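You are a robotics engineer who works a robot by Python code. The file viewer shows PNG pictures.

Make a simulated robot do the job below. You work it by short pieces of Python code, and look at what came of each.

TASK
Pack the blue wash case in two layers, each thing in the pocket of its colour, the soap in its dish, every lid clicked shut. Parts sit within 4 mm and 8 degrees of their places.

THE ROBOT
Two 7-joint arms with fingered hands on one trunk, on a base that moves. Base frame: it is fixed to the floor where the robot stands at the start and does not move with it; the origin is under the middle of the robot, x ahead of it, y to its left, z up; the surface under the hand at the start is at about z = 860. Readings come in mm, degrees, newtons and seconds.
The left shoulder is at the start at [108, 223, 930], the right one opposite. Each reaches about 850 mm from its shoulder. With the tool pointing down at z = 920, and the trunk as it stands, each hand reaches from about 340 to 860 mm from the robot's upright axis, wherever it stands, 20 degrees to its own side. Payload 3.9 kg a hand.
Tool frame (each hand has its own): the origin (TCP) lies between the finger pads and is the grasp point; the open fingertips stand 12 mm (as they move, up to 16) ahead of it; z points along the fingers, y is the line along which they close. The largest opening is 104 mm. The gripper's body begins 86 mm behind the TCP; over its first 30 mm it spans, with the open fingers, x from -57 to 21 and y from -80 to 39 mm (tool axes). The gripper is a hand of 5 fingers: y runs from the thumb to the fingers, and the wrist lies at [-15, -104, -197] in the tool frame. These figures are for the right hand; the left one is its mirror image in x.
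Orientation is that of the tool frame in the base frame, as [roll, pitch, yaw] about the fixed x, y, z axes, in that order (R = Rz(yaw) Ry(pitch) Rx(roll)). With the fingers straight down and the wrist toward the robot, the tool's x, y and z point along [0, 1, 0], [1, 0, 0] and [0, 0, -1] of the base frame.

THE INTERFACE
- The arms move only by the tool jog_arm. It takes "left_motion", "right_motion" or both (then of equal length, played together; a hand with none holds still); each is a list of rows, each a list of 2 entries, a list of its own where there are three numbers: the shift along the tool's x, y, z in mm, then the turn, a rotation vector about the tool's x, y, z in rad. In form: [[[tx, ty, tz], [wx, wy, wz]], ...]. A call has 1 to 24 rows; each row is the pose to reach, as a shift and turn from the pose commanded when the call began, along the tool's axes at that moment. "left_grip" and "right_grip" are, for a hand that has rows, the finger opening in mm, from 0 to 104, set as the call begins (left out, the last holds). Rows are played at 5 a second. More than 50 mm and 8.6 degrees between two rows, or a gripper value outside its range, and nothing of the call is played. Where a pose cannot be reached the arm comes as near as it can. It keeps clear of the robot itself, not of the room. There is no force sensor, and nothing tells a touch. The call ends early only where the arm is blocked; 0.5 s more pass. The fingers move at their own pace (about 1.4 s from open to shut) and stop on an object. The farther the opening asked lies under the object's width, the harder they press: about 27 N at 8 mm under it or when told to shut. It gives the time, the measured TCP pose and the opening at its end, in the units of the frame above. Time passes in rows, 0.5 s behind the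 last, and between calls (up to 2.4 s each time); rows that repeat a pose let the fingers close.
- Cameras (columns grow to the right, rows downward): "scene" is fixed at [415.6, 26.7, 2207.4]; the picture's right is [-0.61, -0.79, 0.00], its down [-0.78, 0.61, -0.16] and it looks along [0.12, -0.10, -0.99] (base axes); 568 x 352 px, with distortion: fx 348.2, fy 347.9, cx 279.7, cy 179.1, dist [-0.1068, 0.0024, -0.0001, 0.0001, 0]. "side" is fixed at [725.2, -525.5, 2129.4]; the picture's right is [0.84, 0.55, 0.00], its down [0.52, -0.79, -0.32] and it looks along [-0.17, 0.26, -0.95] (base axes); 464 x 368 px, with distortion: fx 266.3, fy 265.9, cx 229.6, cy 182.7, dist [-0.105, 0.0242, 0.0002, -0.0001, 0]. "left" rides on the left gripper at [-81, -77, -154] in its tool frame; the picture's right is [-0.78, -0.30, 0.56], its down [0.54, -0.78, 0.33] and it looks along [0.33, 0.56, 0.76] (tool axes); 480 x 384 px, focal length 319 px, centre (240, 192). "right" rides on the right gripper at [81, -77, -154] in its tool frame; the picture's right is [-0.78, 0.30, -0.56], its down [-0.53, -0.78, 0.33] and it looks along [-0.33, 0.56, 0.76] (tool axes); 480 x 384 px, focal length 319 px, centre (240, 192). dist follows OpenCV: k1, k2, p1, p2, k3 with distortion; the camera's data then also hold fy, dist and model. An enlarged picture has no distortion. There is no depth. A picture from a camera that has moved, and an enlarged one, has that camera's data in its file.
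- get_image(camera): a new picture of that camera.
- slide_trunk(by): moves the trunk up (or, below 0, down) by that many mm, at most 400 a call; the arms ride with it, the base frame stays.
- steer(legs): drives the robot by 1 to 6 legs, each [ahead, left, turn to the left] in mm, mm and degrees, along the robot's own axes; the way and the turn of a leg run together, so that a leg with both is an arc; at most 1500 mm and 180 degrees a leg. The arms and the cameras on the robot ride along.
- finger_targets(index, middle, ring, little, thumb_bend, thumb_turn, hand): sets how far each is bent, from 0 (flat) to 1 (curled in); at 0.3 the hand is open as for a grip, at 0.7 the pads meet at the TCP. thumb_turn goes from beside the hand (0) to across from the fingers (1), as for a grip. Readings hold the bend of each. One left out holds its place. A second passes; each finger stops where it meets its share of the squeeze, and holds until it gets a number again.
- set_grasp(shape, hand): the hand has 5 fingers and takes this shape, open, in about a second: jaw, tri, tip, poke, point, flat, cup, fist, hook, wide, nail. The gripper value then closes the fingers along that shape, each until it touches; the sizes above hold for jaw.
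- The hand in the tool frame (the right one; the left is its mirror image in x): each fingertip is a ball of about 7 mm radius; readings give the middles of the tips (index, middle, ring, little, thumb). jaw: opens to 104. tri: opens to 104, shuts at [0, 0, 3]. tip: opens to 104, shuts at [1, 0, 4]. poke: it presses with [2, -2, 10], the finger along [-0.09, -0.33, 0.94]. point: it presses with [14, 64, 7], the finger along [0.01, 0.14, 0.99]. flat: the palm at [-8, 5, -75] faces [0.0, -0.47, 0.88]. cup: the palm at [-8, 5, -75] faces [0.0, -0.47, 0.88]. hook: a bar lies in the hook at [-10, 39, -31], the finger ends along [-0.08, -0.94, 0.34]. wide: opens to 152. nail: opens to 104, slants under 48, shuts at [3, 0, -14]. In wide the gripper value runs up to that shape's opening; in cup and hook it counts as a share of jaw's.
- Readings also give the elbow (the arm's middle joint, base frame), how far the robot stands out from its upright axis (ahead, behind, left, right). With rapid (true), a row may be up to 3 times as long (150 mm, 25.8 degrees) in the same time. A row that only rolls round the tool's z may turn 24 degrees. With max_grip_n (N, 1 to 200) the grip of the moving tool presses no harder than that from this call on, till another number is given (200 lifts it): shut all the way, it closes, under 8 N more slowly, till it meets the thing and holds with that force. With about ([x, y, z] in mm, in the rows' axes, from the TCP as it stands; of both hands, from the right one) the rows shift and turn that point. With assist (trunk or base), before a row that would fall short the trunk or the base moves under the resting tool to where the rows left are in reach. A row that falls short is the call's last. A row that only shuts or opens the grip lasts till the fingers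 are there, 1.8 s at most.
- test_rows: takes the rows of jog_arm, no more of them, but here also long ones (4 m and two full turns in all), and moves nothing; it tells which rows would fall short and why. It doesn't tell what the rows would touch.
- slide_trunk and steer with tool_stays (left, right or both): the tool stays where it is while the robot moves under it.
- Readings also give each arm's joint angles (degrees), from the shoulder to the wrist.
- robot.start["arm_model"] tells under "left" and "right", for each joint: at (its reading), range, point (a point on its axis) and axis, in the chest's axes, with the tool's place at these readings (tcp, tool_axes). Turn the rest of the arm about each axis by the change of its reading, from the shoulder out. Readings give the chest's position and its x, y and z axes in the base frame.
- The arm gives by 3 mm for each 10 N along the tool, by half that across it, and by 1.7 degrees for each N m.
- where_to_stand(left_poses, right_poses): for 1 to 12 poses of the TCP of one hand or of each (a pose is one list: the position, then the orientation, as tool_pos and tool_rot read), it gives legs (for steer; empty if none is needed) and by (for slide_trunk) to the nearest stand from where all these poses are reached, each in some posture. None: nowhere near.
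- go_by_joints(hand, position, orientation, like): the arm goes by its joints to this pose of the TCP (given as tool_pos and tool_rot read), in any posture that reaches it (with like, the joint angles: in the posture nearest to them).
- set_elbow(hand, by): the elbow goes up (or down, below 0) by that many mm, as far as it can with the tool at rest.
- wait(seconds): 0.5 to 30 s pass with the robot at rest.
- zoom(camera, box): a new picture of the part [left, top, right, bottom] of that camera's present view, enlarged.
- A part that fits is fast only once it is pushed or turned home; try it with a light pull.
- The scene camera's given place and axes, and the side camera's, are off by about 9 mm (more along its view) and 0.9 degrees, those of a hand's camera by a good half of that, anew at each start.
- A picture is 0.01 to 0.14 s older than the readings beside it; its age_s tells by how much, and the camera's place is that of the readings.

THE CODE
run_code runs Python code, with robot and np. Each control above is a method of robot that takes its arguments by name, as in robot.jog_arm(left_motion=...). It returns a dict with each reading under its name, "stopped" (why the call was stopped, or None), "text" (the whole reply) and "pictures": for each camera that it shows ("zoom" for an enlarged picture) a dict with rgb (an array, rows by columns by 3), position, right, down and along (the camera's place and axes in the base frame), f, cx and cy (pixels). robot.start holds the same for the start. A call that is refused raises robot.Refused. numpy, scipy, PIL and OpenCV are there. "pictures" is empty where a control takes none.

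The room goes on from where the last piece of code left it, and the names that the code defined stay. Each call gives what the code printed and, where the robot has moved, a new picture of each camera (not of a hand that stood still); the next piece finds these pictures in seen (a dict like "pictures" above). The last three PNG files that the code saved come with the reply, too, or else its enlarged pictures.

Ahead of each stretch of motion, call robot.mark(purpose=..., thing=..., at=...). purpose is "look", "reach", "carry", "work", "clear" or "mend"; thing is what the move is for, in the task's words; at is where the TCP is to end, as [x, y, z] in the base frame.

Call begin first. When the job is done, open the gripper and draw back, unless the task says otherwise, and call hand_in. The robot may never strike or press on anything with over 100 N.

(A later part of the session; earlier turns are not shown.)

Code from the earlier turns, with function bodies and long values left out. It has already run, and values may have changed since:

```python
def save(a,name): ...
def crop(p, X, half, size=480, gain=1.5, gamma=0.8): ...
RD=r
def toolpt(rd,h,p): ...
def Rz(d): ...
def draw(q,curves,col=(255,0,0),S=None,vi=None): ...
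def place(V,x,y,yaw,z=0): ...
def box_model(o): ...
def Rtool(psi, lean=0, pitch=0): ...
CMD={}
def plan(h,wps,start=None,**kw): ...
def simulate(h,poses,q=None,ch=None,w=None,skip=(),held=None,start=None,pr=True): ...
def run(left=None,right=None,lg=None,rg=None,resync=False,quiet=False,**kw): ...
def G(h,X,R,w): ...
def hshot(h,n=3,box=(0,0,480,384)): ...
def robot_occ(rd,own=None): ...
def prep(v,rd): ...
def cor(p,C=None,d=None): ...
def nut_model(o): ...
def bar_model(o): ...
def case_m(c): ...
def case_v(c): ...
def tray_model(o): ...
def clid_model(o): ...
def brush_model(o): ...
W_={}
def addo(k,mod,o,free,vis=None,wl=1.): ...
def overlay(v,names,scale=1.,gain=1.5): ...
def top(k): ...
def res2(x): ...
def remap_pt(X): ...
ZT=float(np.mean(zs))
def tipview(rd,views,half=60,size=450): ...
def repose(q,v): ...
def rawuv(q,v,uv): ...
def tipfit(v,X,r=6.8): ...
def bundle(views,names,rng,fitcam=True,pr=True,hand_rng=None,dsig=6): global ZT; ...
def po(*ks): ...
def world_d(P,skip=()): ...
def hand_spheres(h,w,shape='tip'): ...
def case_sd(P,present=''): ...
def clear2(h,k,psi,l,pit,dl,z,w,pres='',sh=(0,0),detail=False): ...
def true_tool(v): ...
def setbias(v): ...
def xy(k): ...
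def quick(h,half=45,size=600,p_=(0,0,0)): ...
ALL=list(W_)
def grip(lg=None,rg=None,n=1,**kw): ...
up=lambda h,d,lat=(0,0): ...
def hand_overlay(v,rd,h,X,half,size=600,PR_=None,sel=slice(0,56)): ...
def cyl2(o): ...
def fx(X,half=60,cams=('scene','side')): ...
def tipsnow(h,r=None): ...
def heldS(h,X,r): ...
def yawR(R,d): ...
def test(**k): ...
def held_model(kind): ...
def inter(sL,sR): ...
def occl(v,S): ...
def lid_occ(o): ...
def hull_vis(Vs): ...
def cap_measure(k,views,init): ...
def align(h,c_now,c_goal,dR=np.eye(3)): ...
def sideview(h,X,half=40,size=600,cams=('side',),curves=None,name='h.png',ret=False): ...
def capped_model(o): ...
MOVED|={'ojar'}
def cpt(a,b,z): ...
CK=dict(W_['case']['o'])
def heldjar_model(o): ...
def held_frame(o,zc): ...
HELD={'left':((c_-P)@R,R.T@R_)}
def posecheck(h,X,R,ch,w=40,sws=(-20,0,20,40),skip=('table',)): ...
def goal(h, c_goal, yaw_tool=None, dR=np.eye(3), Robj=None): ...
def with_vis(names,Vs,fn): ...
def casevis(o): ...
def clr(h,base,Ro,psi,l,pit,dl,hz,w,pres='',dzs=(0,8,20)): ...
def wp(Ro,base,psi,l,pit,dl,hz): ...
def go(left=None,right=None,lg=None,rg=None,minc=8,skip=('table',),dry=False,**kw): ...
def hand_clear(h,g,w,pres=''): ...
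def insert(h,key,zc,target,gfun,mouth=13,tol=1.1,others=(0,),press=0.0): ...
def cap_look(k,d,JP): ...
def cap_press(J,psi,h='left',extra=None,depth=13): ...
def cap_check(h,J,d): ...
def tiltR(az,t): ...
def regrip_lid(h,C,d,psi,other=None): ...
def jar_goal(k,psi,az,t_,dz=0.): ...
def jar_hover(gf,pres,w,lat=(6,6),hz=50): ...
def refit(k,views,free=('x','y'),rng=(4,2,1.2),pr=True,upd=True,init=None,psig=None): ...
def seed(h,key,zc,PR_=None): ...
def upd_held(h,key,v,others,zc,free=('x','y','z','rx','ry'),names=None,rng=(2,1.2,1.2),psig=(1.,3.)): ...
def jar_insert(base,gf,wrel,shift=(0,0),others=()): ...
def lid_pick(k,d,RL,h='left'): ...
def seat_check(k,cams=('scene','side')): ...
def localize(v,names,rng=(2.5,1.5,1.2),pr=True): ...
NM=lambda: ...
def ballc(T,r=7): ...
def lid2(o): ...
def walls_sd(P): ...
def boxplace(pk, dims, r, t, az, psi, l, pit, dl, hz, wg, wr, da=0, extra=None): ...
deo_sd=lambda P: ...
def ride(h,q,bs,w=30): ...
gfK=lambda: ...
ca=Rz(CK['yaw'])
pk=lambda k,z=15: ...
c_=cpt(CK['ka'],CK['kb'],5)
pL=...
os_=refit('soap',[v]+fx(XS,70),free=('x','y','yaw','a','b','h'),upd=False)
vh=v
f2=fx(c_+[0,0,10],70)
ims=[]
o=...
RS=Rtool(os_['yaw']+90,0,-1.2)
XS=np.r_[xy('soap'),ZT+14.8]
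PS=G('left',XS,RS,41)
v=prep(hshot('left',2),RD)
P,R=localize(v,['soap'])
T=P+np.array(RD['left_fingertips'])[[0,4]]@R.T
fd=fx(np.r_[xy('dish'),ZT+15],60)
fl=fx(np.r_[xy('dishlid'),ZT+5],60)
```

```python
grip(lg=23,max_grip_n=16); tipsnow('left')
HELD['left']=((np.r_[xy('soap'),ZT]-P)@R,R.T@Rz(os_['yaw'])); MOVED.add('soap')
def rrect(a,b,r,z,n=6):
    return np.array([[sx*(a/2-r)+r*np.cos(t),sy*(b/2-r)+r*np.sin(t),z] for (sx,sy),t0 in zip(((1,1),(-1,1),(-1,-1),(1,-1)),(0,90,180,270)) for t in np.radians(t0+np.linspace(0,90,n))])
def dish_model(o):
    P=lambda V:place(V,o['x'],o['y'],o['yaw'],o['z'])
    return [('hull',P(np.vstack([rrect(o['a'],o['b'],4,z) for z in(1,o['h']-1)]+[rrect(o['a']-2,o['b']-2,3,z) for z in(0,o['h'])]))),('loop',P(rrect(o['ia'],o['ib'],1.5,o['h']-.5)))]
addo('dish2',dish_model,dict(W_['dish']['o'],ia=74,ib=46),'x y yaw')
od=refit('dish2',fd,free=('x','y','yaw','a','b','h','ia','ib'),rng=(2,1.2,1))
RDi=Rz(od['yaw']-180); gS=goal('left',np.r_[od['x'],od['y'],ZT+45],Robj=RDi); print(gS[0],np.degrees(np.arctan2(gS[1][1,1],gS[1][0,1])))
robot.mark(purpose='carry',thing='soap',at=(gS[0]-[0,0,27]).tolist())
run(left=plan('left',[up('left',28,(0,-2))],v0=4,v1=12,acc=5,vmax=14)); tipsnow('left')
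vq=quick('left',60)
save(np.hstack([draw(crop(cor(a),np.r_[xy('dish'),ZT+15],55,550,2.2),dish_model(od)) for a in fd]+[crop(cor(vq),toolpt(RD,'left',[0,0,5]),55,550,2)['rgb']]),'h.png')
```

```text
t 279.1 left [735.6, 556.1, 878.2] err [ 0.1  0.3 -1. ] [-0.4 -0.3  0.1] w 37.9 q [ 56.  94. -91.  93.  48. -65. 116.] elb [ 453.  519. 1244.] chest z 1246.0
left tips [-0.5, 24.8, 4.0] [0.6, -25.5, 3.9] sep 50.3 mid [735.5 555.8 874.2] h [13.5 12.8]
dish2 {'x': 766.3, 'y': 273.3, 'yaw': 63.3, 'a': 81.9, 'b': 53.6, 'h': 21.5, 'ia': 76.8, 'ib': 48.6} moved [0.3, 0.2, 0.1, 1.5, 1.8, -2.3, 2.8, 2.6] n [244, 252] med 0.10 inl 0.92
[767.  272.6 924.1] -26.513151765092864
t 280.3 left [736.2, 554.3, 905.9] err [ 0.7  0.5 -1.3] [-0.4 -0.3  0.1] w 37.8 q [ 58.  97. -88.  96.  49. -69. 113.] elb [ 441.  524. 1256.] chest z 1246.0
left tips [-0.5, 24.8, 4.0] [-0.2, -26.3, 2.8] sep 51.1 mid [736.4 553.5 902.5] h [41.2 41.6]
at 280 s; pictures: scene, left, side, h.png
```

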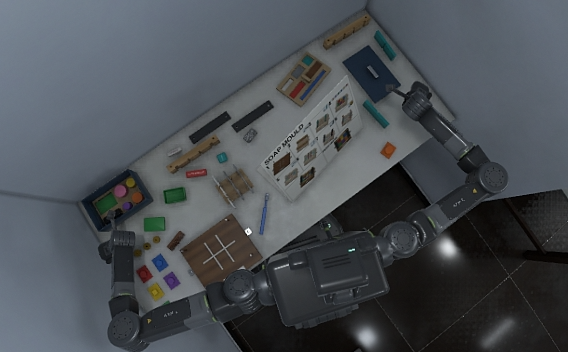

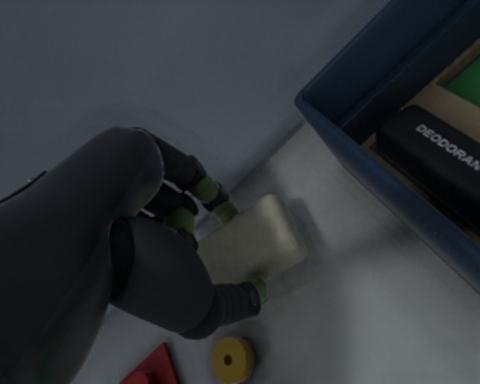

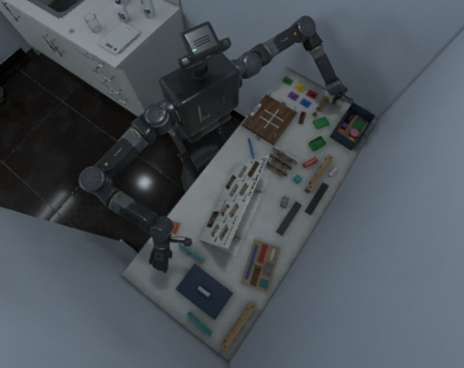

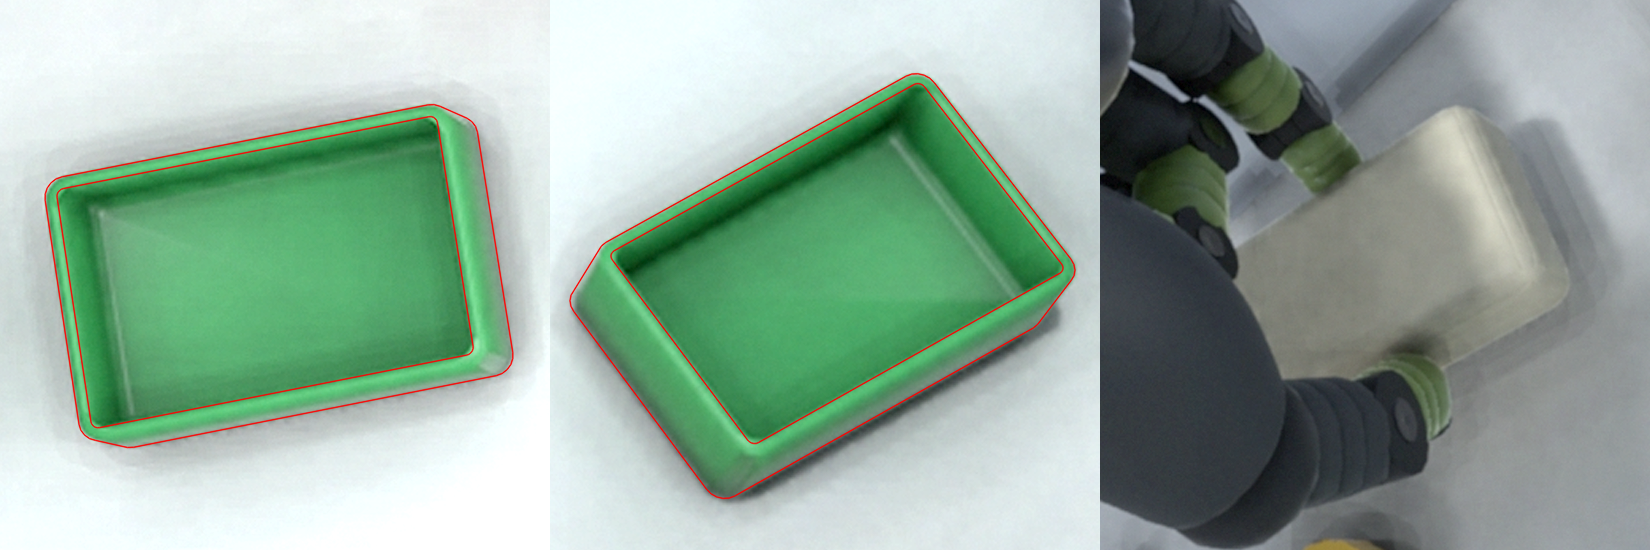

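```python
W_['dish']['o'].update(x=od['x'],y=od['y'],yaw=od['yaw']); ALL.remove('dish'); ALL.append('dish2')
pL=plan('left',[up('left',55,(-8,-25))+(30,),(np.array([735,400,985.]),Rtool(20,0,-1.2),70),(gS[0]+[-5,15,35],gS[1],25),gS],v0=10,v1=8)
t_,Rr=HELD['left']; sp=np.array([np.r_[t_+Rr@[s,0,10],22] for s in(-18,18)])
simulate('left',pL,w=38,held=sp,skip=('table',)); go(left=pL); tipsnow('left')
W_['hb']['o'].update(a=69.5,b=40.8,h=20.6,r=5,zc=14); W_['hb']['vis']=None; X=seed('left','hb',14); v=prep(hshot('left',3),RD); f2=fx(X,75)
o=upd_held('left','hb',v,f2,14,free=('x','y','z','rx','ry','yaw'),rng=(3,2,1.2),psig=(1.5,3))
save(np.hstack([draw(crop(cor(a),X+[0,0,-5],70,550,2),W_['hb']['mod'](o)+dish_model(od)) for a in f2+[v]]),'h.png')
```

```text
left rows 18 ikerr 0.1 jm 22 q [ 54.  91. -79. 113.  60. -32.  32.] elb [ 466.  514. 1241.] | hand-nuts 16@0, hand-caseN 29@13, hand-caseR 29@13, hand-wallL 30@0, arm-wallL 35@8
left rows 18 ikerr 0.1 jm 22 q [ 54.  91. -79. 113.  60. -32.  32.] elb [ 466.  514. 1241.] | hand-wallL 30@0, hand-caseN 34@12, hand-caseR 34@12, arm-wallL 35@8, hand-nuts 43@0
t 284.7 left [767.4, 273.4, 925.5] err [0.4 0.8 1.4] [-0.4 -0.2 -0.1] w 37.8 q [ 53.  92. -77. 113.  61. -32.  31.] elb [ 466.  513. 1242.] chest z 1244.5
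left tips [-0.5, 24.8, 4.0] [-0.2, -26.3, 2.8] sep 51.1 mid [766.6 273.4 922.1] h [61. 61.]
left loc ['paste', 'floss', 'balm', 'case', 'black1', 'bar1', 'dish2'] n 543 med 0.11 true [767.3 272.9 926.3] -cmd [0.3 0.3 2.1] [-0.3 -0.1  0.1] -read [-0.1 -0.5  0.8]
hb {'x': 767.2, 'y': 272.6, 'z': 908.1, 'rx': -0.6, 'ry': -0.9, 'yaw': -117.1} moved [0.6, -0.9, -0.1, -0.3, -0.8, -0.5] n [54, 66, 61] med 0.15 inl 0.80
held in tool [-0.1 -0.1 18.2] was [ 0.5 -1.2 18. ]
at 285 s; pictures: scene, left, side, h.png
```

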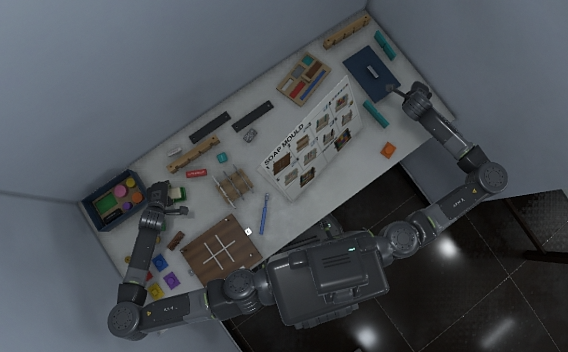

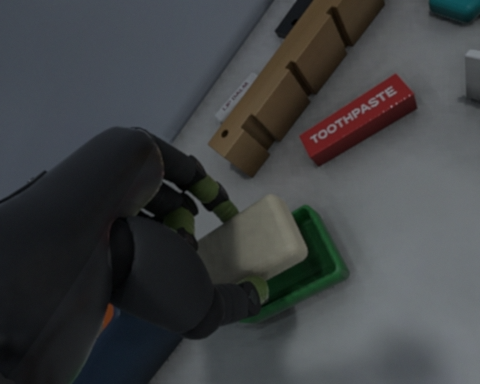

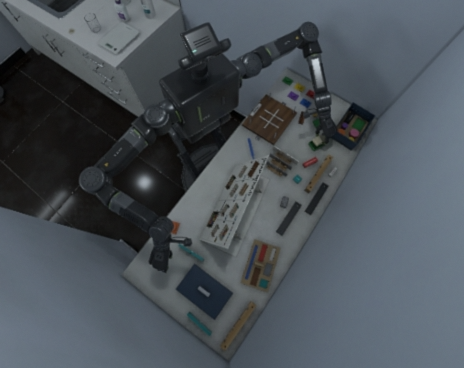

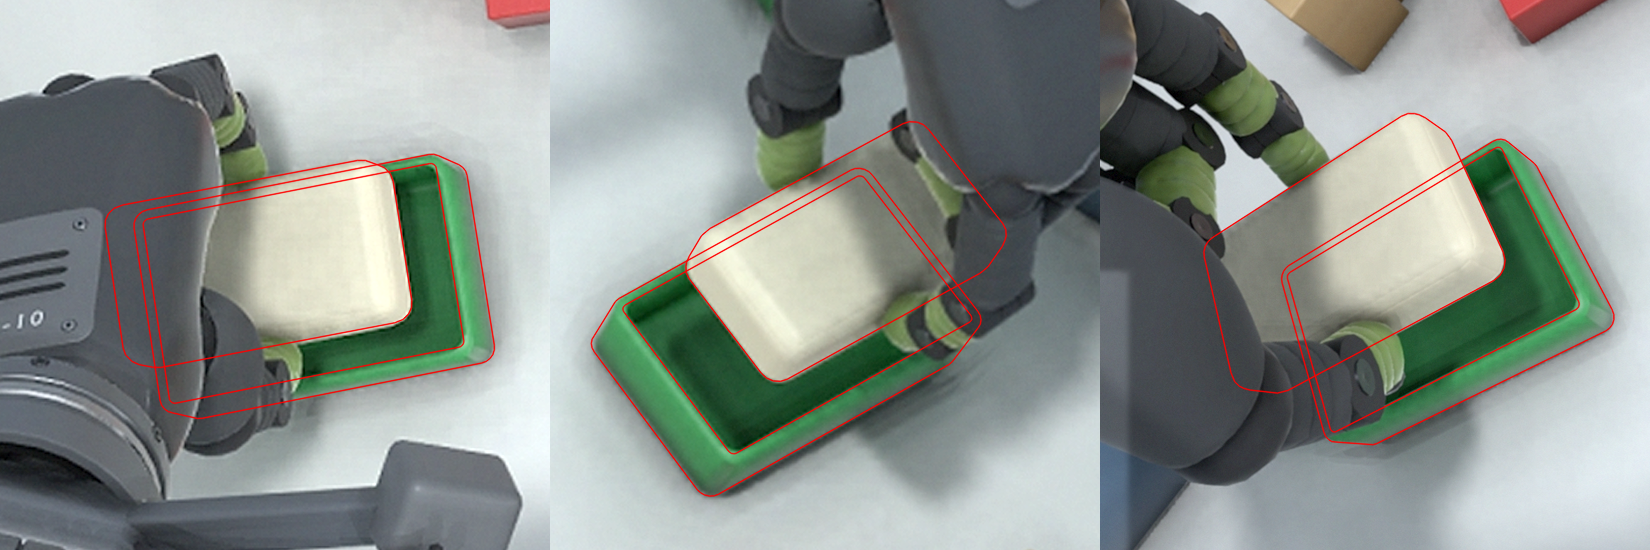

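```python
g=goal('left',np.r_[od['x'],od['y'],ZT+15.6],Robj=RDi)
run(left=plan('left',[g],v0=8,v1=3,acc=4,vmax=12)); tipsnow('left')
X=seed('left','hb',14); v=prep(hshot('left',2),RD); f2=fx(X,75)
o=upd_held('left','hb',v,f2,14,free=('x','y','z','yaw'),rng=(2,1.2),psig=(1.5,3)); off=held_frame(o,14)[0]-np.r_[od['x'],od['y'],ZT]; print('off',off)
if np.linalg.norm(off[:2])>2: raise RuntimeError('off')
robot.mark(purpose='clear',thing='soap',at=(CMD['left'][0]+[0,0,60]).tolist())
run(left=[CMD['left']]*3,lg=50); tipsnow('left')
v=prep(hshot('left',2),RD); localize(v,NM()); f2=fx(X,75)
oi=dict(W_['soap']['o'],x=od['x'],y=od['y'],yaw=od['yaw'],z=ZT+2.5); W_['soap']['o']=oi; oi=refit('soap',f2+[v],free=('x','y','yaw','z'),rng=(3,2,1.2))
save(np.hstack([draw(crop(cor(a),X+[0,0,0],60,550,2),box_model(oi)) for a in f2+[v]]),'h.png')
```

```text
t 286.0 left [766.6, 272.8, 893.9] err [ 0.1 -0.7 -0.9] [-0.1 -0.1  0.2] w 37.8 q [ 50.  89. -79. 110.  56. -30.  35.] elb [ 476.  509. 1228.] chest z 1244.5
left tips [-0.5, 24.8, 4.0] [-0.2, -26.3, 2.8] sep 51.1 mid [765.8 272.8 890.5] h [28.9 29.9]
left loc ['paste', 'balm', 'case', 'black1', 'bar1', 'dish2'] n 437 med 0.10 true [766.4 273.5 894.5] -cmd [-0.1  0.  -0.3] [ 0.  -0.1  0.2] -read [-0.2  0.7  0.6]
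hb {'x': 766.3, 'y': 273.3, 'z': 876.7, 'yaw': -116.3} moved [0.1, -0.0, 0.4, 0.2] n [53, 64, 60] med 0.15 inl 0.84
held in tool [-0.1  0.  17.8] was [-0.1 -0.1 18.2]
off [ 0.  -0.  15.6]
t 287.8 left [766.5, 272.7, 893.6] err [ 0.1 -0.8 -0.9] [-0.1  0.1 -0. ] w 49.8 q [ 50.  89. -79. 110.  56. -30.  35.] elb [ 476.  509. 1228.] chest z 1244.5
left tips [0.1, 31.6, 4.3] [0.1, -33.2, 3.6] sep 64.8 mid [765.8 273.1 889.6] h [28.3 28.9]
left loc ['paste', 'balm', 'case', 'black1', 'bar1', 'dish2'] n 486 med 0.09 true [766.1 273.6 894.3] -cmd [-0.2  0.1 -0.2] [ 0.   0.1 -0. ] -read [-0.4  0.9  0.7]
soap {'x': 766.2, 'y': 272.6, 'yaw': 63.6, 'z': 865.6} moved [-0.1, -0.7, 0.2, 2.0] n [56, 55, 66] med 0.14 inl 0.80
at 288 s; pictures: scene, left, side, h.png
```

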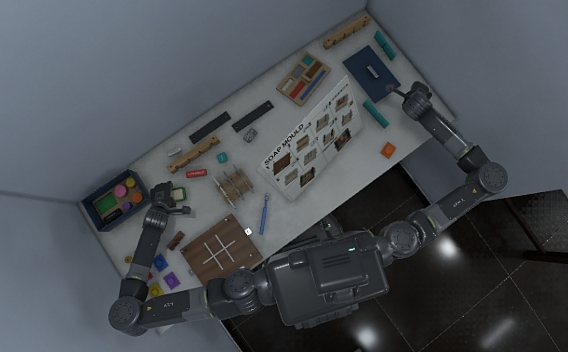

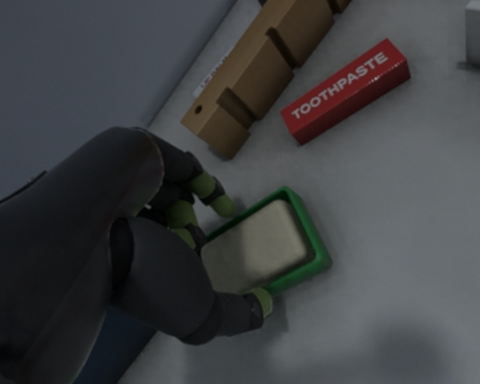

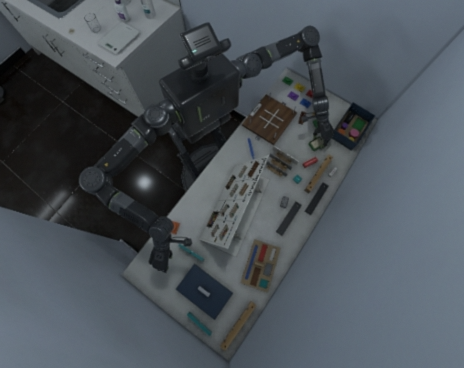

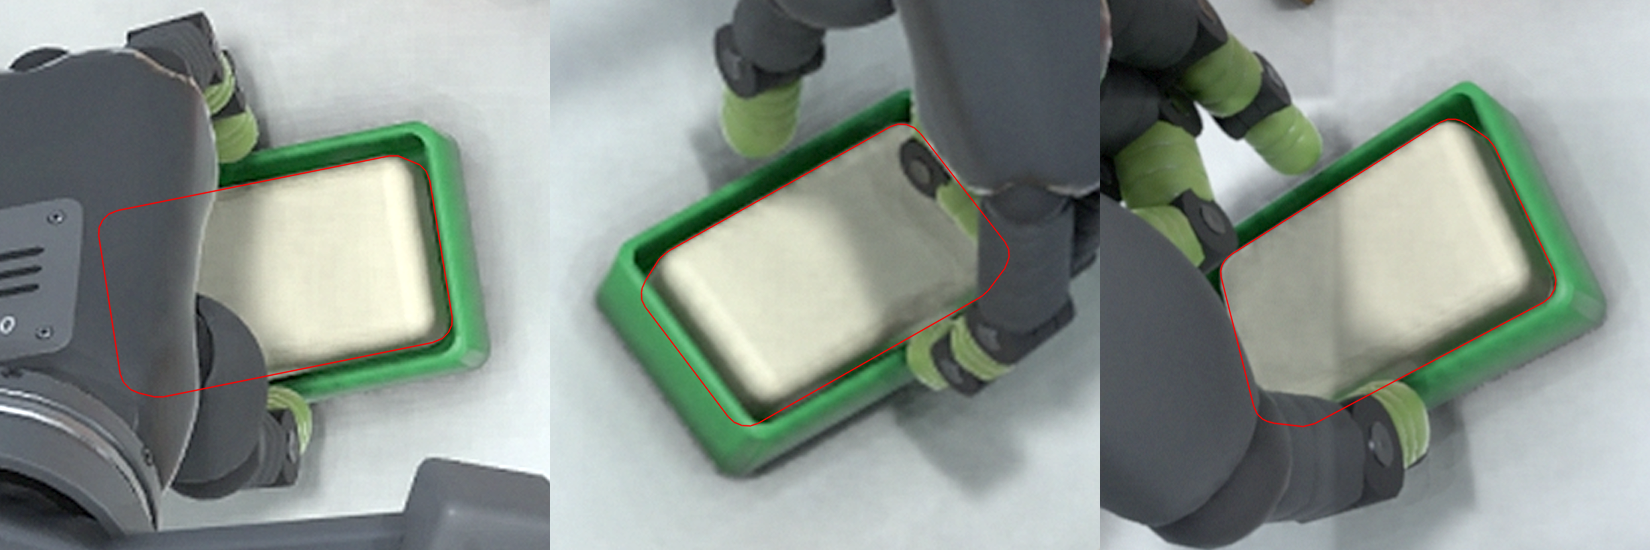

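```python
RN=ca@Rtool(0,-8,3.8); S=hand_spheres('left',84); th=S[13,:3]; print(S[[0,13]])
tp=lambda a,b,z:(cpt(a,b,z)-RN@th,RN)
for a_,z_ in((-55.3,45),(-55.3,32),(-53.5,26.5)): hand_clear('left',tp(a_,50,z_),84,'youp')
robot.mark(purpose='mend',thing='deodorant',at=tp(-53.5,50,27)[0].tolist())
pL=plan('left',[up('left',100,(5,15))+(40,),(cpt(-8,15,150),ca@Rtool(0,-8,3.8),45),tp(-50,42,100)+(20,),tp(-52.5,48,52)],v0=8,v1=6)
go(left=pL,lg=84,minc=3,dry=True)
```

```text
[[ -0.   49.5   3.9   7. ]
 [ -0.  -49.5   2.7   7.3]]
clear [15.3 14.7 16.6  3.2  2.3 15.4] 16.2
clear [ 2.3 14.7 16.6  3.2  2.3  9.4] 10.1
clear [-3.2 11.4 14.8  4.2  4.1 10.7] 9.7
left rows 13 ikerr 0.1 jm 30 q [ 52.  83. -71.  67.  84. -38.   3.] elb [ 502.  495. 1213.] | hand-caseN 5@12, hand-caseF 11@10, hand-caseL 23@12, hand-bar1 31@0, hand-caseR 37@0
NOT RUN []
at 288 s; pictures: none, as the robot has not moved
```

```python
go(left=pL,lg=84,minc=3); tipsnow('left')
v=prep(hshot('left',3),RD); P,R=localize(v,['case']); setbias(v); T=P+np.array(RD['left_fingertips'])[[0,4]]@R.T; print('tips in case',((T-cpt(0,0,0))@ca).round(1))
W_['hb']['o'].update(a=77.5,b=29,h=21,r=4.5,zc=15); W_['hb']['vis']=casevis
f2=fx(c_+[0,0,10],70); cc=cpt(CK['ka']-2.5,CK['kb']+.5,10)+[15*np.sin(np.radians(20)),0,0]
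o=refit('hb',f2+[v],free=('x','y','z','rx','ry','yaw'),init=dict(x=cc[0],y=cc[1],z=cc[2]-1,rx=1,ry=20,yaw=86.6),rng=(1.5,1.2,1.2),psig=(2,4),upd=False)
c2,R_=held_frame(o,15); print('base in case',((c2-cpt(0,0,0))@ca).round(1),'lowest',(W_['hb']['mod'](o)[0][1][:,2].min()-ZT).round(1))
save(np.hstack([draw(crop(cor(a),c_+[0,0,20],58,560,3.2),W_['hb']['mod'](o)+ballc(T)) for a in f2+[v]]),'h.png')
```

```text
left rows 13 ikerr 0.1 jm 30 q [ 52.  83. -71.  67.  84. -38.   3.] elb [ 502.  495. 1213.] | hand-caseN 5@12, hand-caseF 11@10, hand-caseL 23@12, hand-bar1 31@0, hand-caseR 37@0
t 290.9 left [881.6, 508.0, 909.4] err [ 1.2  0.4 -3. ] [ 0.   0.1 -0.3] w 83.8 q [ 52.  82. -71.  66.  84. -38.   2.] elb [ 503.  493. 1212.] chest z 1247.0
left tips [0.5, 48.6, 3.7] [-0.1, -50.1, 3.3] sep 98.7 mid [880.7 508.7 906. ] h [41.5 48.4]
left loc ['case'] n 529 med 0.10 true [881.3 508.1 911. ] -cmd [ 0.9  0.5 -1.4] [ 0.  -0.  -0.2] -read [-0.3  0.1  1.6]
tips in case [[ 46.2  49.   43.2]
 [-52.3  48.8  50. ]]
hb {'x': 850.1, 'y': 517.9, 'z': 869.8, 'rx': 0.6, 'ry': 18.8, 'yaw': 86.4} moved [-0.3, -0.3, -0.3, -0.4, -1.2, -0.2] n [42, 54] med 0.11 inl 0.95
base in case [-38.6  55.9   9.5] lowest 5.7
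at 291 s; pictures: scene, left, side, h.png
```

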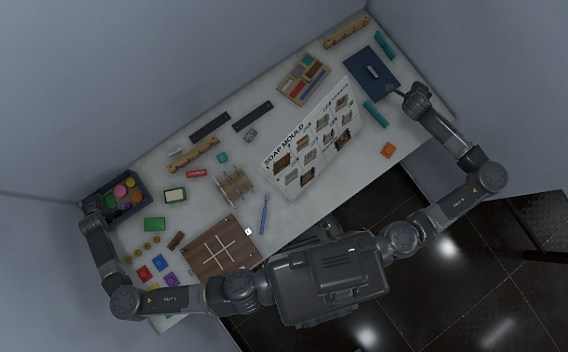

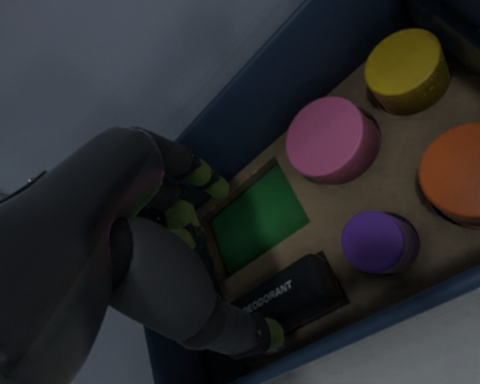

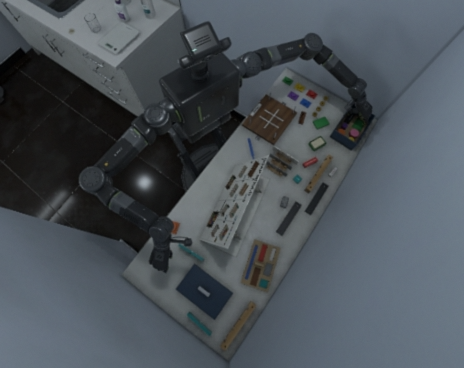

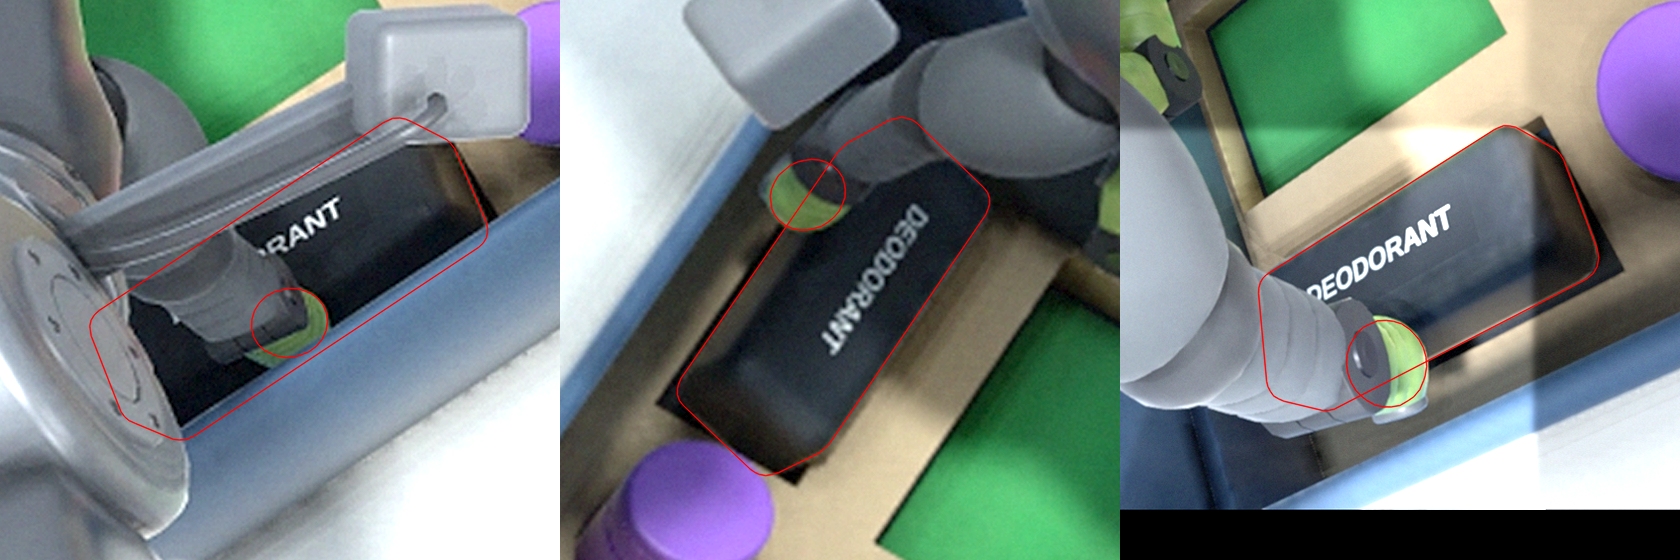

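```python
th=np.array([0,-50.,3.]); R=CMD['left'][1]; tq=lambda a,b,z:(cpt(a,b,z)-R@th,R)
run(left=[tq(-53.5,49.5,45),tq(-54.8,50,39),tq(-55,50,34),tq(-55,50,31),tq(-54.4,50,29),tq(-53.6,50,27.5),tq(-53,50,26.5)]); tipsnow('left')
v=prep(hshot('left',3),RD); P,R_=localize(v,['case']); T=P+np.array(RD['left_fingertips'])[[0,4]]@R_.T; print('tips in case',((T-cpt(0,0,0))@ca).round(1))
f2=fx(c_+[0,0,10],70)
W_['inb']['o'].update(x=c_[0],y=c_[1],z=ZT+5,a=77.5,b=29,r=4.5,yaw=86.6)
save(np.hstack([draw(crop(cor(a),c_+[0,0,20],58,560,3.2),box_model(W_['inb']['o'])+ballc(T)) for a in f2+[v]]),'h.png')
```

```text
t 292.8 left [881.5, 509.7, 887.0] err [ 1.   0.4 -0.2] [-0.   0.1 -0.1] w 83.7 q [ 50.  80. -72.  63.  85. -35.   1.] elb [ 509.  489. 1204.] chest z 1247.0
left tips [0.5, 48.6, 3.7] [0.2, -51.0, 2.8] sep 99.6 mid [880.1 510.6 883.9] h [19.1 26.6]
left loc ['case'] n 458 med 0.11 true [880.3 509.7 888.5] -cmd [-0.3  0.3  1.3] [0.  0.1 0.1] -read [-1.2 -0.   1.5]
tips in case [[ 45.   50.5  20.6]
 [-54.3  50.4  28.2]]
at 293 s; pictures: scene, left, side, h.png
```

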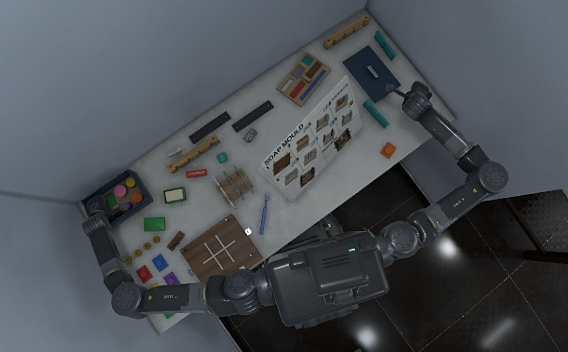

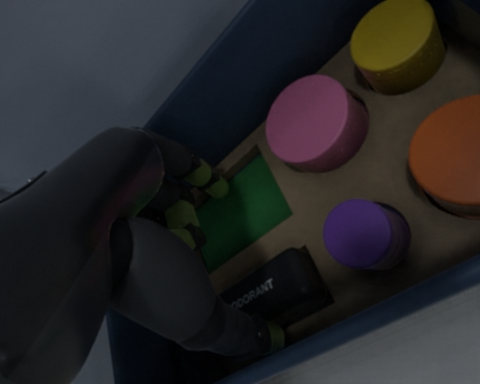

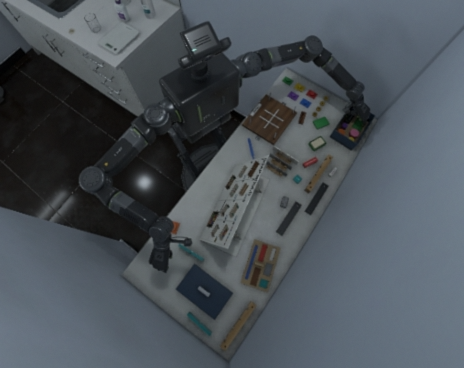

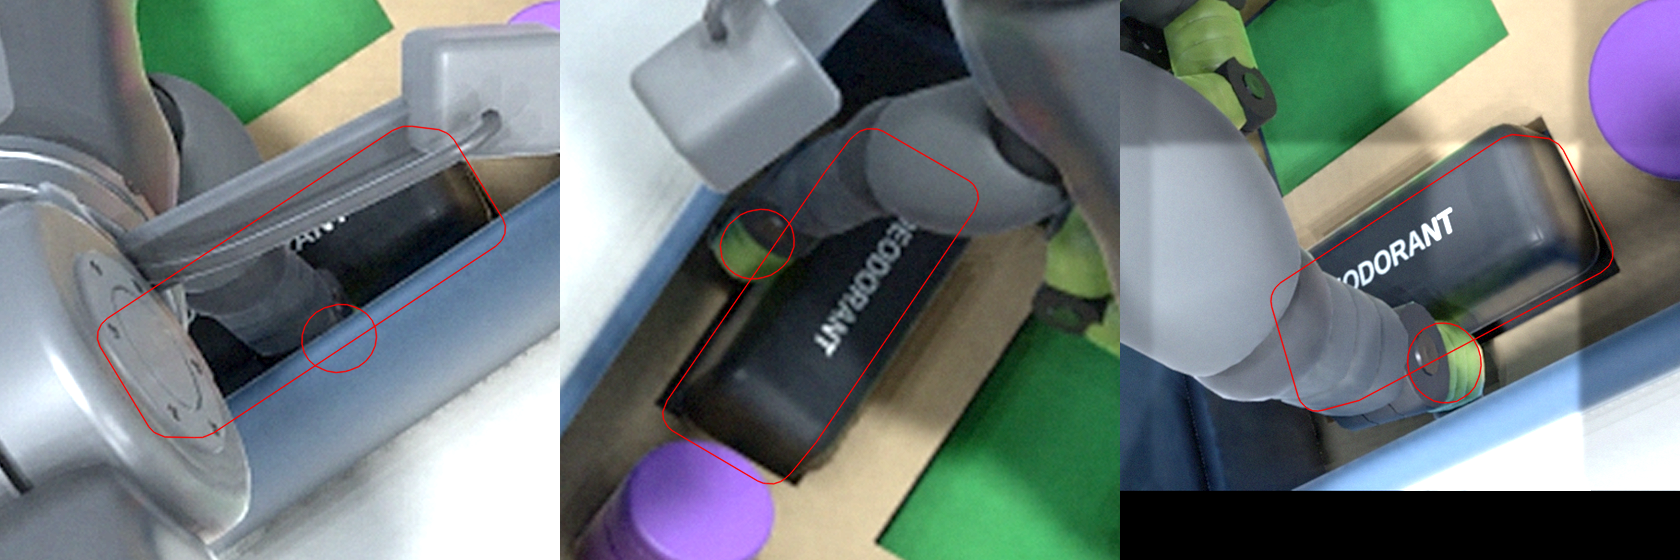

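```python
def deofit(views,ry=19,a=-2.3,z=9.5):
    cc=cpt(CK['ka']+a,CK['kb']+.3,z)+[15*np.sin(np.radians(ry)),0,-15*(1-np.cos(np.radians(ry)))]
    o=refit('hb',views,free=('x','y','z','rx','ry','yaw'),init=dict(x=cc[0],y=cc[1],z=cc[2],rx=0.6,ry=ry,yaw=86.5),rng=(1.5,1.2,1.2),psig=(2,4),upd=False)
    c2,R_=held_frame(o,15); print('base in case',((c2-cpt(0,0,0))@ca).round(1),'lowest',(W_['hb']['mod'](o)[0][1][:,2].min()-ZT).round(1)); return o
deofit(f2+[v])
run(left=[tq(-52,50,25.5),tq(-51,50,24.7),tq(-50.6,50,24.5)]); tipsnow('left')
v=prep(hshot('left',3),RD); P,R_=localize(v,['case']); T=P+np.array(RD['left_fingertips'])[[0,4]]@R_.T; print('tips in case',((T-cpt(0,0,0))@ca).round(1))
f2=fx(c_+[0,0,10],70); o=deofit(f2+[v]); o2=deofit(f2+[v],8,0,7)
save(np.hstack([draw(crop(cor(a),c_+[0,0,20],58,560,3.2),W_['hb']['mod'](o)+ballc(T)) for a in f2+[v]]),'h.png')
```

```text
hb {'x': 850.4, 'y': 518.3, 'z': 869.4, 'rx': 2.4, 'ry': 15.8, 'yaw': 87.6} moved [0.1, 0.3, -0.3, 1.8, -3.2, 1.1] n [37, 46] med 0.12 inl 0.80
base in case [-37.6  56.9   8.9] lowest 5.0
t 293.9 left [882.5, 509.7, 885.5] err [-0.4  0.5  0.3] [ 0.1  0.2 -0.1] w 82.9 q [ 50.  80. -72.  62.  85. -35.   0.] elb [ 510.  488. 1203.] chest z 1246.7
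left tips [0.5, 48.6, 3.7] [0.0, -51.8, 1.4] sep 100.4 mid [880.8 510.4 883.1] h [17.5 26.6]
left loc ['case'] n 448 med 0.08 true [881.9 509.9 886.2] -cmd [-1.   0.7  1. ] [0.1 0.1 0. ] -read [-0.6  0.2  0.7]
tips in case [[ 46.7  50.8  18.3]
 [-53.3  50.3  27.3]]
hb {'x': 850.3, 'y': 517.5, 'z': 870.1, 'rx': 0.8, 'ry': 17.5, 'yaw': 86.9} moved [-0.0, -0.4, 0.3, 0.2, -1.5, 0.4] n [26, 32] med 0.11 inl 0.88
base in case [-38.1  55.7   9.7] lowest 6.4
hb {'x': 850.2, 'y': 518.0, 'z': 868.6, 'rx': 0.9, 'ry': 10.4, 'yaw': 87.0} moved [0.4, 0.1, 0.7, 0.3, 2.4, 0.5] n [26, 32] med 0.09 inl 0.93
base in case [-36.4  56.3   7.8] lowest 5.7
at 294 s; pictures: scene, side, h.png
```

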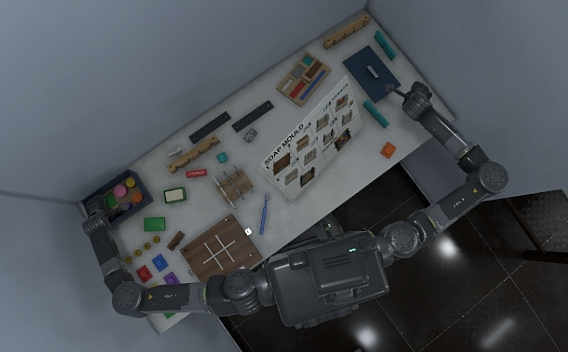

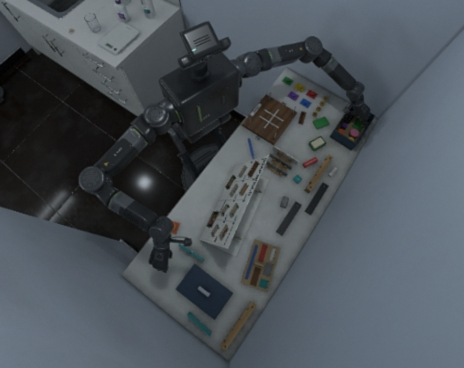

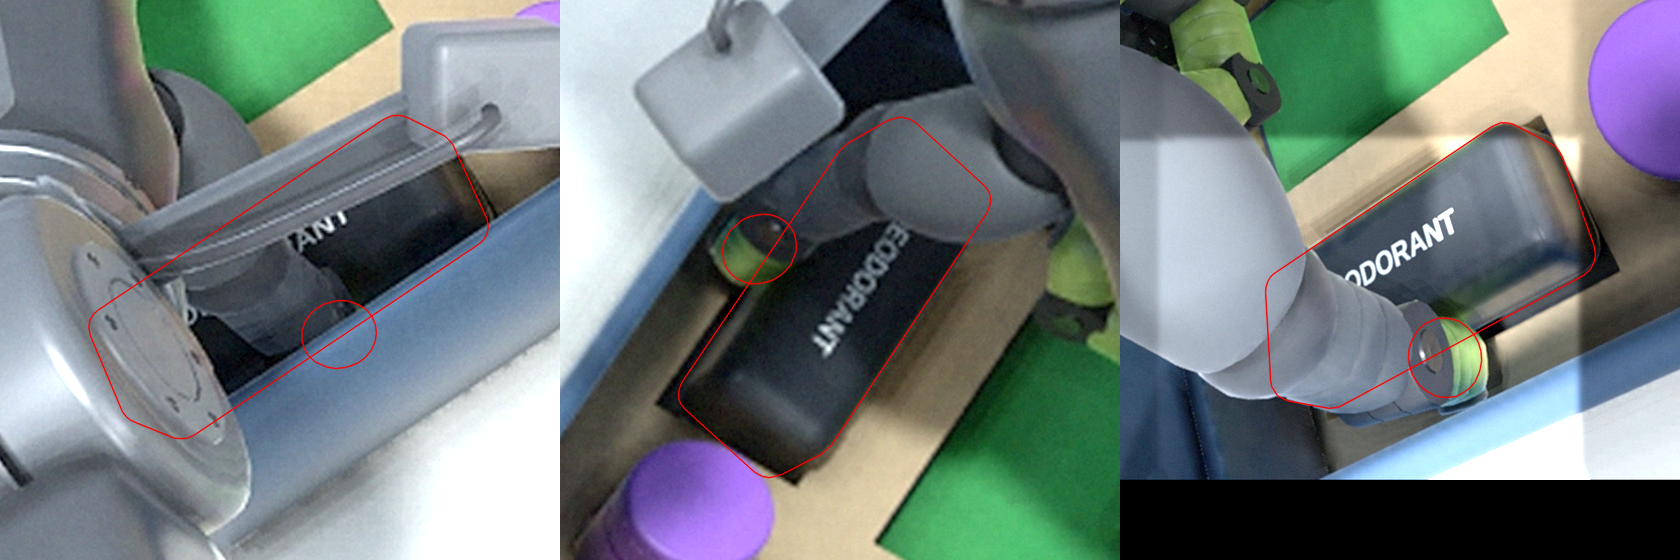

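```python
v_old=v; f_old=f2
run(left=[tq(-49.5,50,25.3),tq(-48.3,50,25.6),tq(-47.6,50,25.7)]); tipsnow('left')
v=prep(hshot('left',3),RD); refit('case',fx(cpt(0,0,40),150),free=('x','y','yaw'),upd=False,rng=(2,1.2)); P,R_=localize(v,['case']); T=P+np.array(RD['left_fingertips'])[[0,4]]@R_.T; print('tips in case',((T-cpt(0,0,0))@ca).round(1))
f2=fx(c_+[0,0,10],70); o=deofit(f2+[v])
save(np.vstack([np.hstack([crop(cor(a),c_+[0,0,20],50,650,3.6)['rgb'] for a in vs_]) for vs_ in([f_old[1],v_old],[f2[1],v])]),'h.png')
```

```text
t 295.0 left [883.8, 509.9, 886.9] err [-2.1  0.9  0.5] [0.  0.3 0. ] w 82.7 q [ 50.  79. -71.  62.  85. -36.  -0.] elb [ 511.  485. 1199.] chest z 1247.5
left tips [0.5, 48.6, 3.7] [0.0, -51.8, 1.4] sep 100.4 mid [882.1 510.6 884.5] h [18.8 28.1]
case {'x': 880.6, 'y': 459.9, 'yaw': -3.5} moved [0.1, -0.0, -0.0] n [481, 495] med 0.11 inl 0.92
left loc ['case'] n 439 med 0.10 true [883.6 510.2 887.6] -cmd [-2.3  1.2  1.2] [0.1 0.4 0.1] -read [-0.2  0.3  0.7]
tips in case [[ 48.3  51.4  19.4]
 [-51.7  50.8  29. ]]
hb {'x': 850.8, 'y': 517.6, 'z': 869.2, 'rx': 0.4, 'ry': 12.9, 'yaw': 86.7} moved [0.5, -0.4, -0.6, -0.2, -6.1, 0.2] n [39, 45] med 0.14 inl 0.90
base in case [-36.4  55.8   8.5] lowest 6.0
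at 295 s; pictures: scene, side, h.png
```

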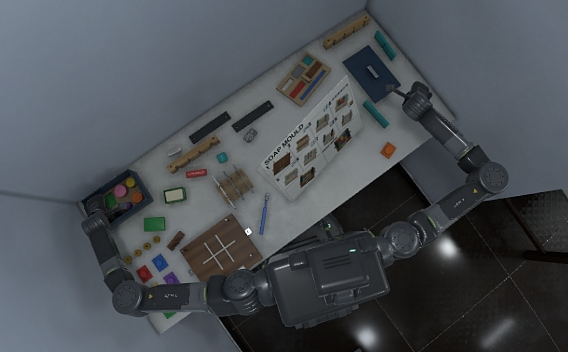

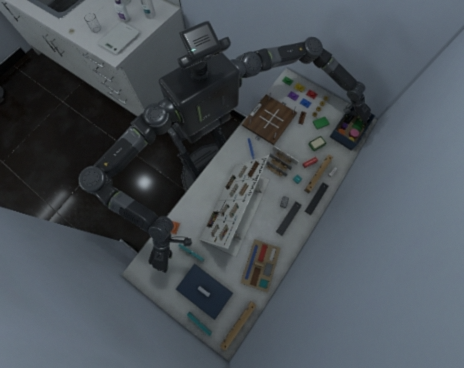

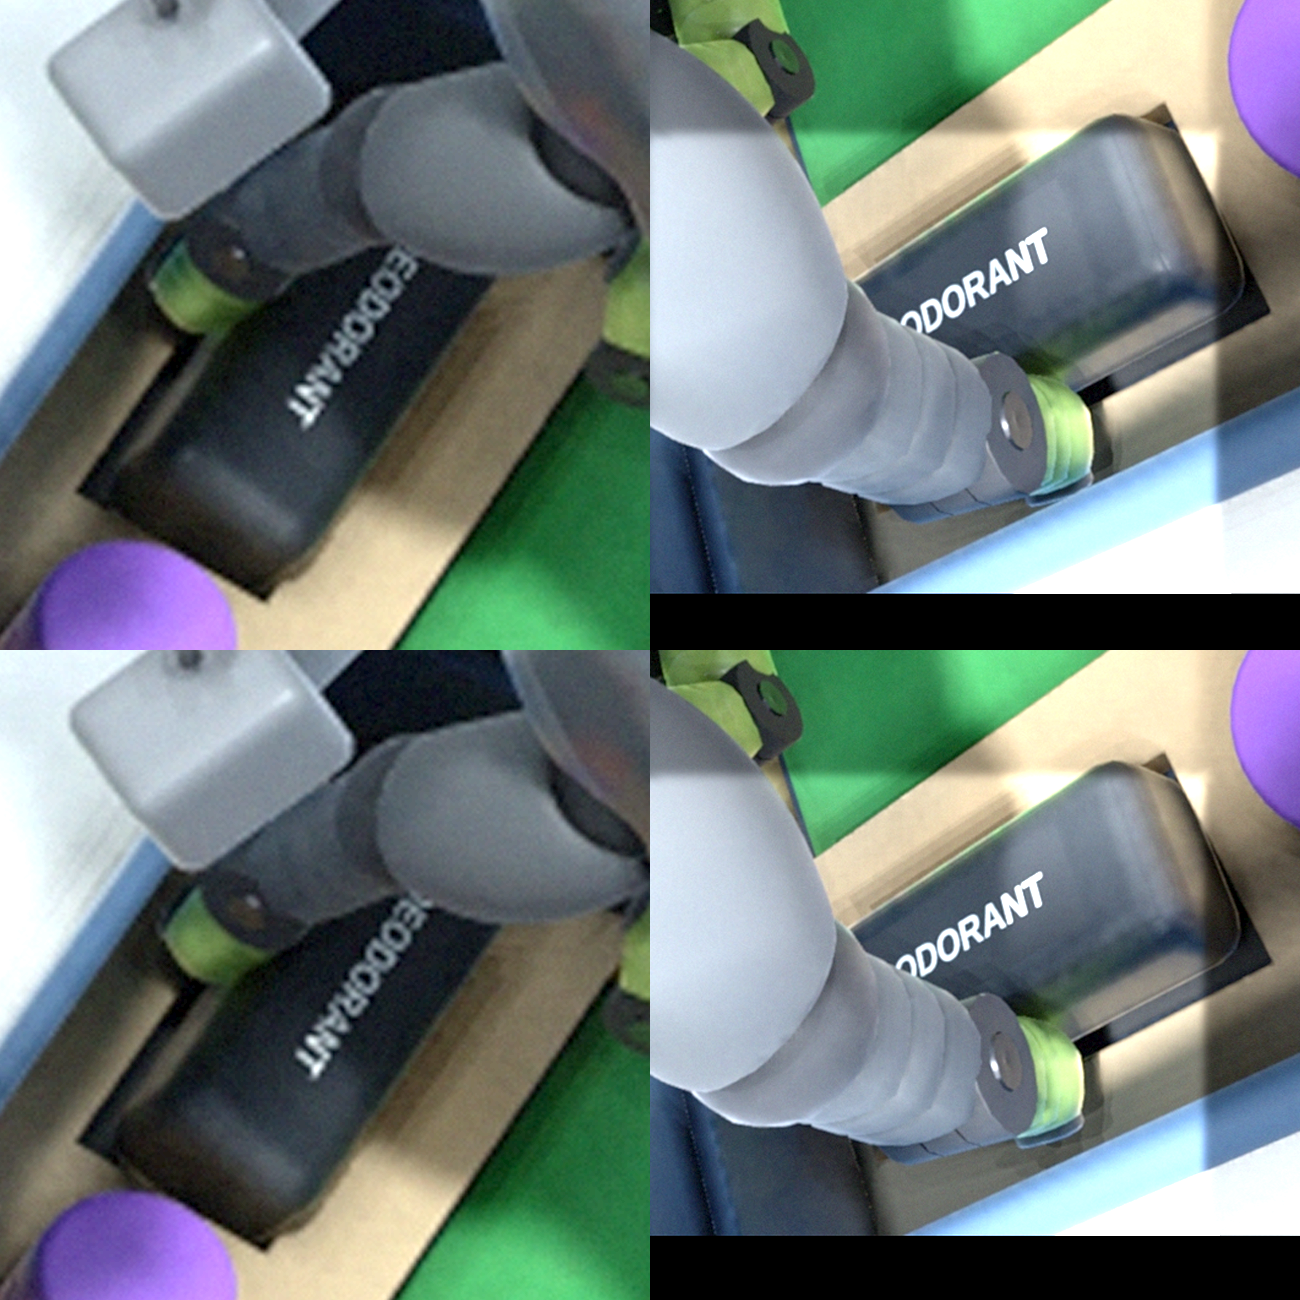

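```python
run(left=[tq(-50,50,25),tq(-53,50,25),tq(-55,50,27),tq(-55,50,33),tq(-54,49,42),tq(-52.5,48,54)]); tipsnow('left')
v=prep(hshot('left',3),RD); P,R_=localize(v,['case']); f2=fx(c_+[0,0,10],70); o=deofit(f2+[v]); o2=deofit(f2+[v],0,0,5)
save(np.vstack([np.hstack([draw(crop(cor(a),c_+[0,0,15],52,650,3.6),cv) for a in [f2[1],v]]) for cv in([],W_['hb']['mod'](o2))]),'h.png')
```

```text
t 296.7 left [881.5, 505.7, 915.1] err [ 0.6 -1.6  0.4] [-0.   0.1 -0. ] w 81.4 q [ 52.  82. -70.  66.  83. -38.   2.] elb [ 503.  495. 1216.] chest z 1247.3
left tips [0.5, 48.6, 3.7] [0.2, -47.4, 2.8] sep 96.0 mid [881.9 506.5 911.9] h [47.2 54.5]
left loc ['case'] n 575 med 0.11 true [879.5 506.8 915.5] -cmd [-1.4 -0.6  0.8] [-0.   0.1  0.2] -read [-2.   1.1  0.4]
hb {'x': 850.3, 'y': 517.2, 'z': 866.7, 'rx': -0.4, 'ry': 20.8, 'yaw': 85.1} moved [-0.0, -0.8, -3.0, -1.0, 1.8, -1.4] n [45, 25] med 0.24 inl 0.60
base in case [-38.9  55.    6.6] lowest 1.5
hb {'x': 848.5, 'y': 519.5, 'z': 863.9, 'rx': 1.3, 'ry': 1.0, 'yaw': 87.4} moved [0.8, 1.6, -2.1, 0.7, 1.0, 0.9] n [1, 21, 27] med 0.18 inl 0.59
base in case [-35.8  57.9   2.9] lowest 2.0
at 297 s; pictures: scene, left, side, h.png
```

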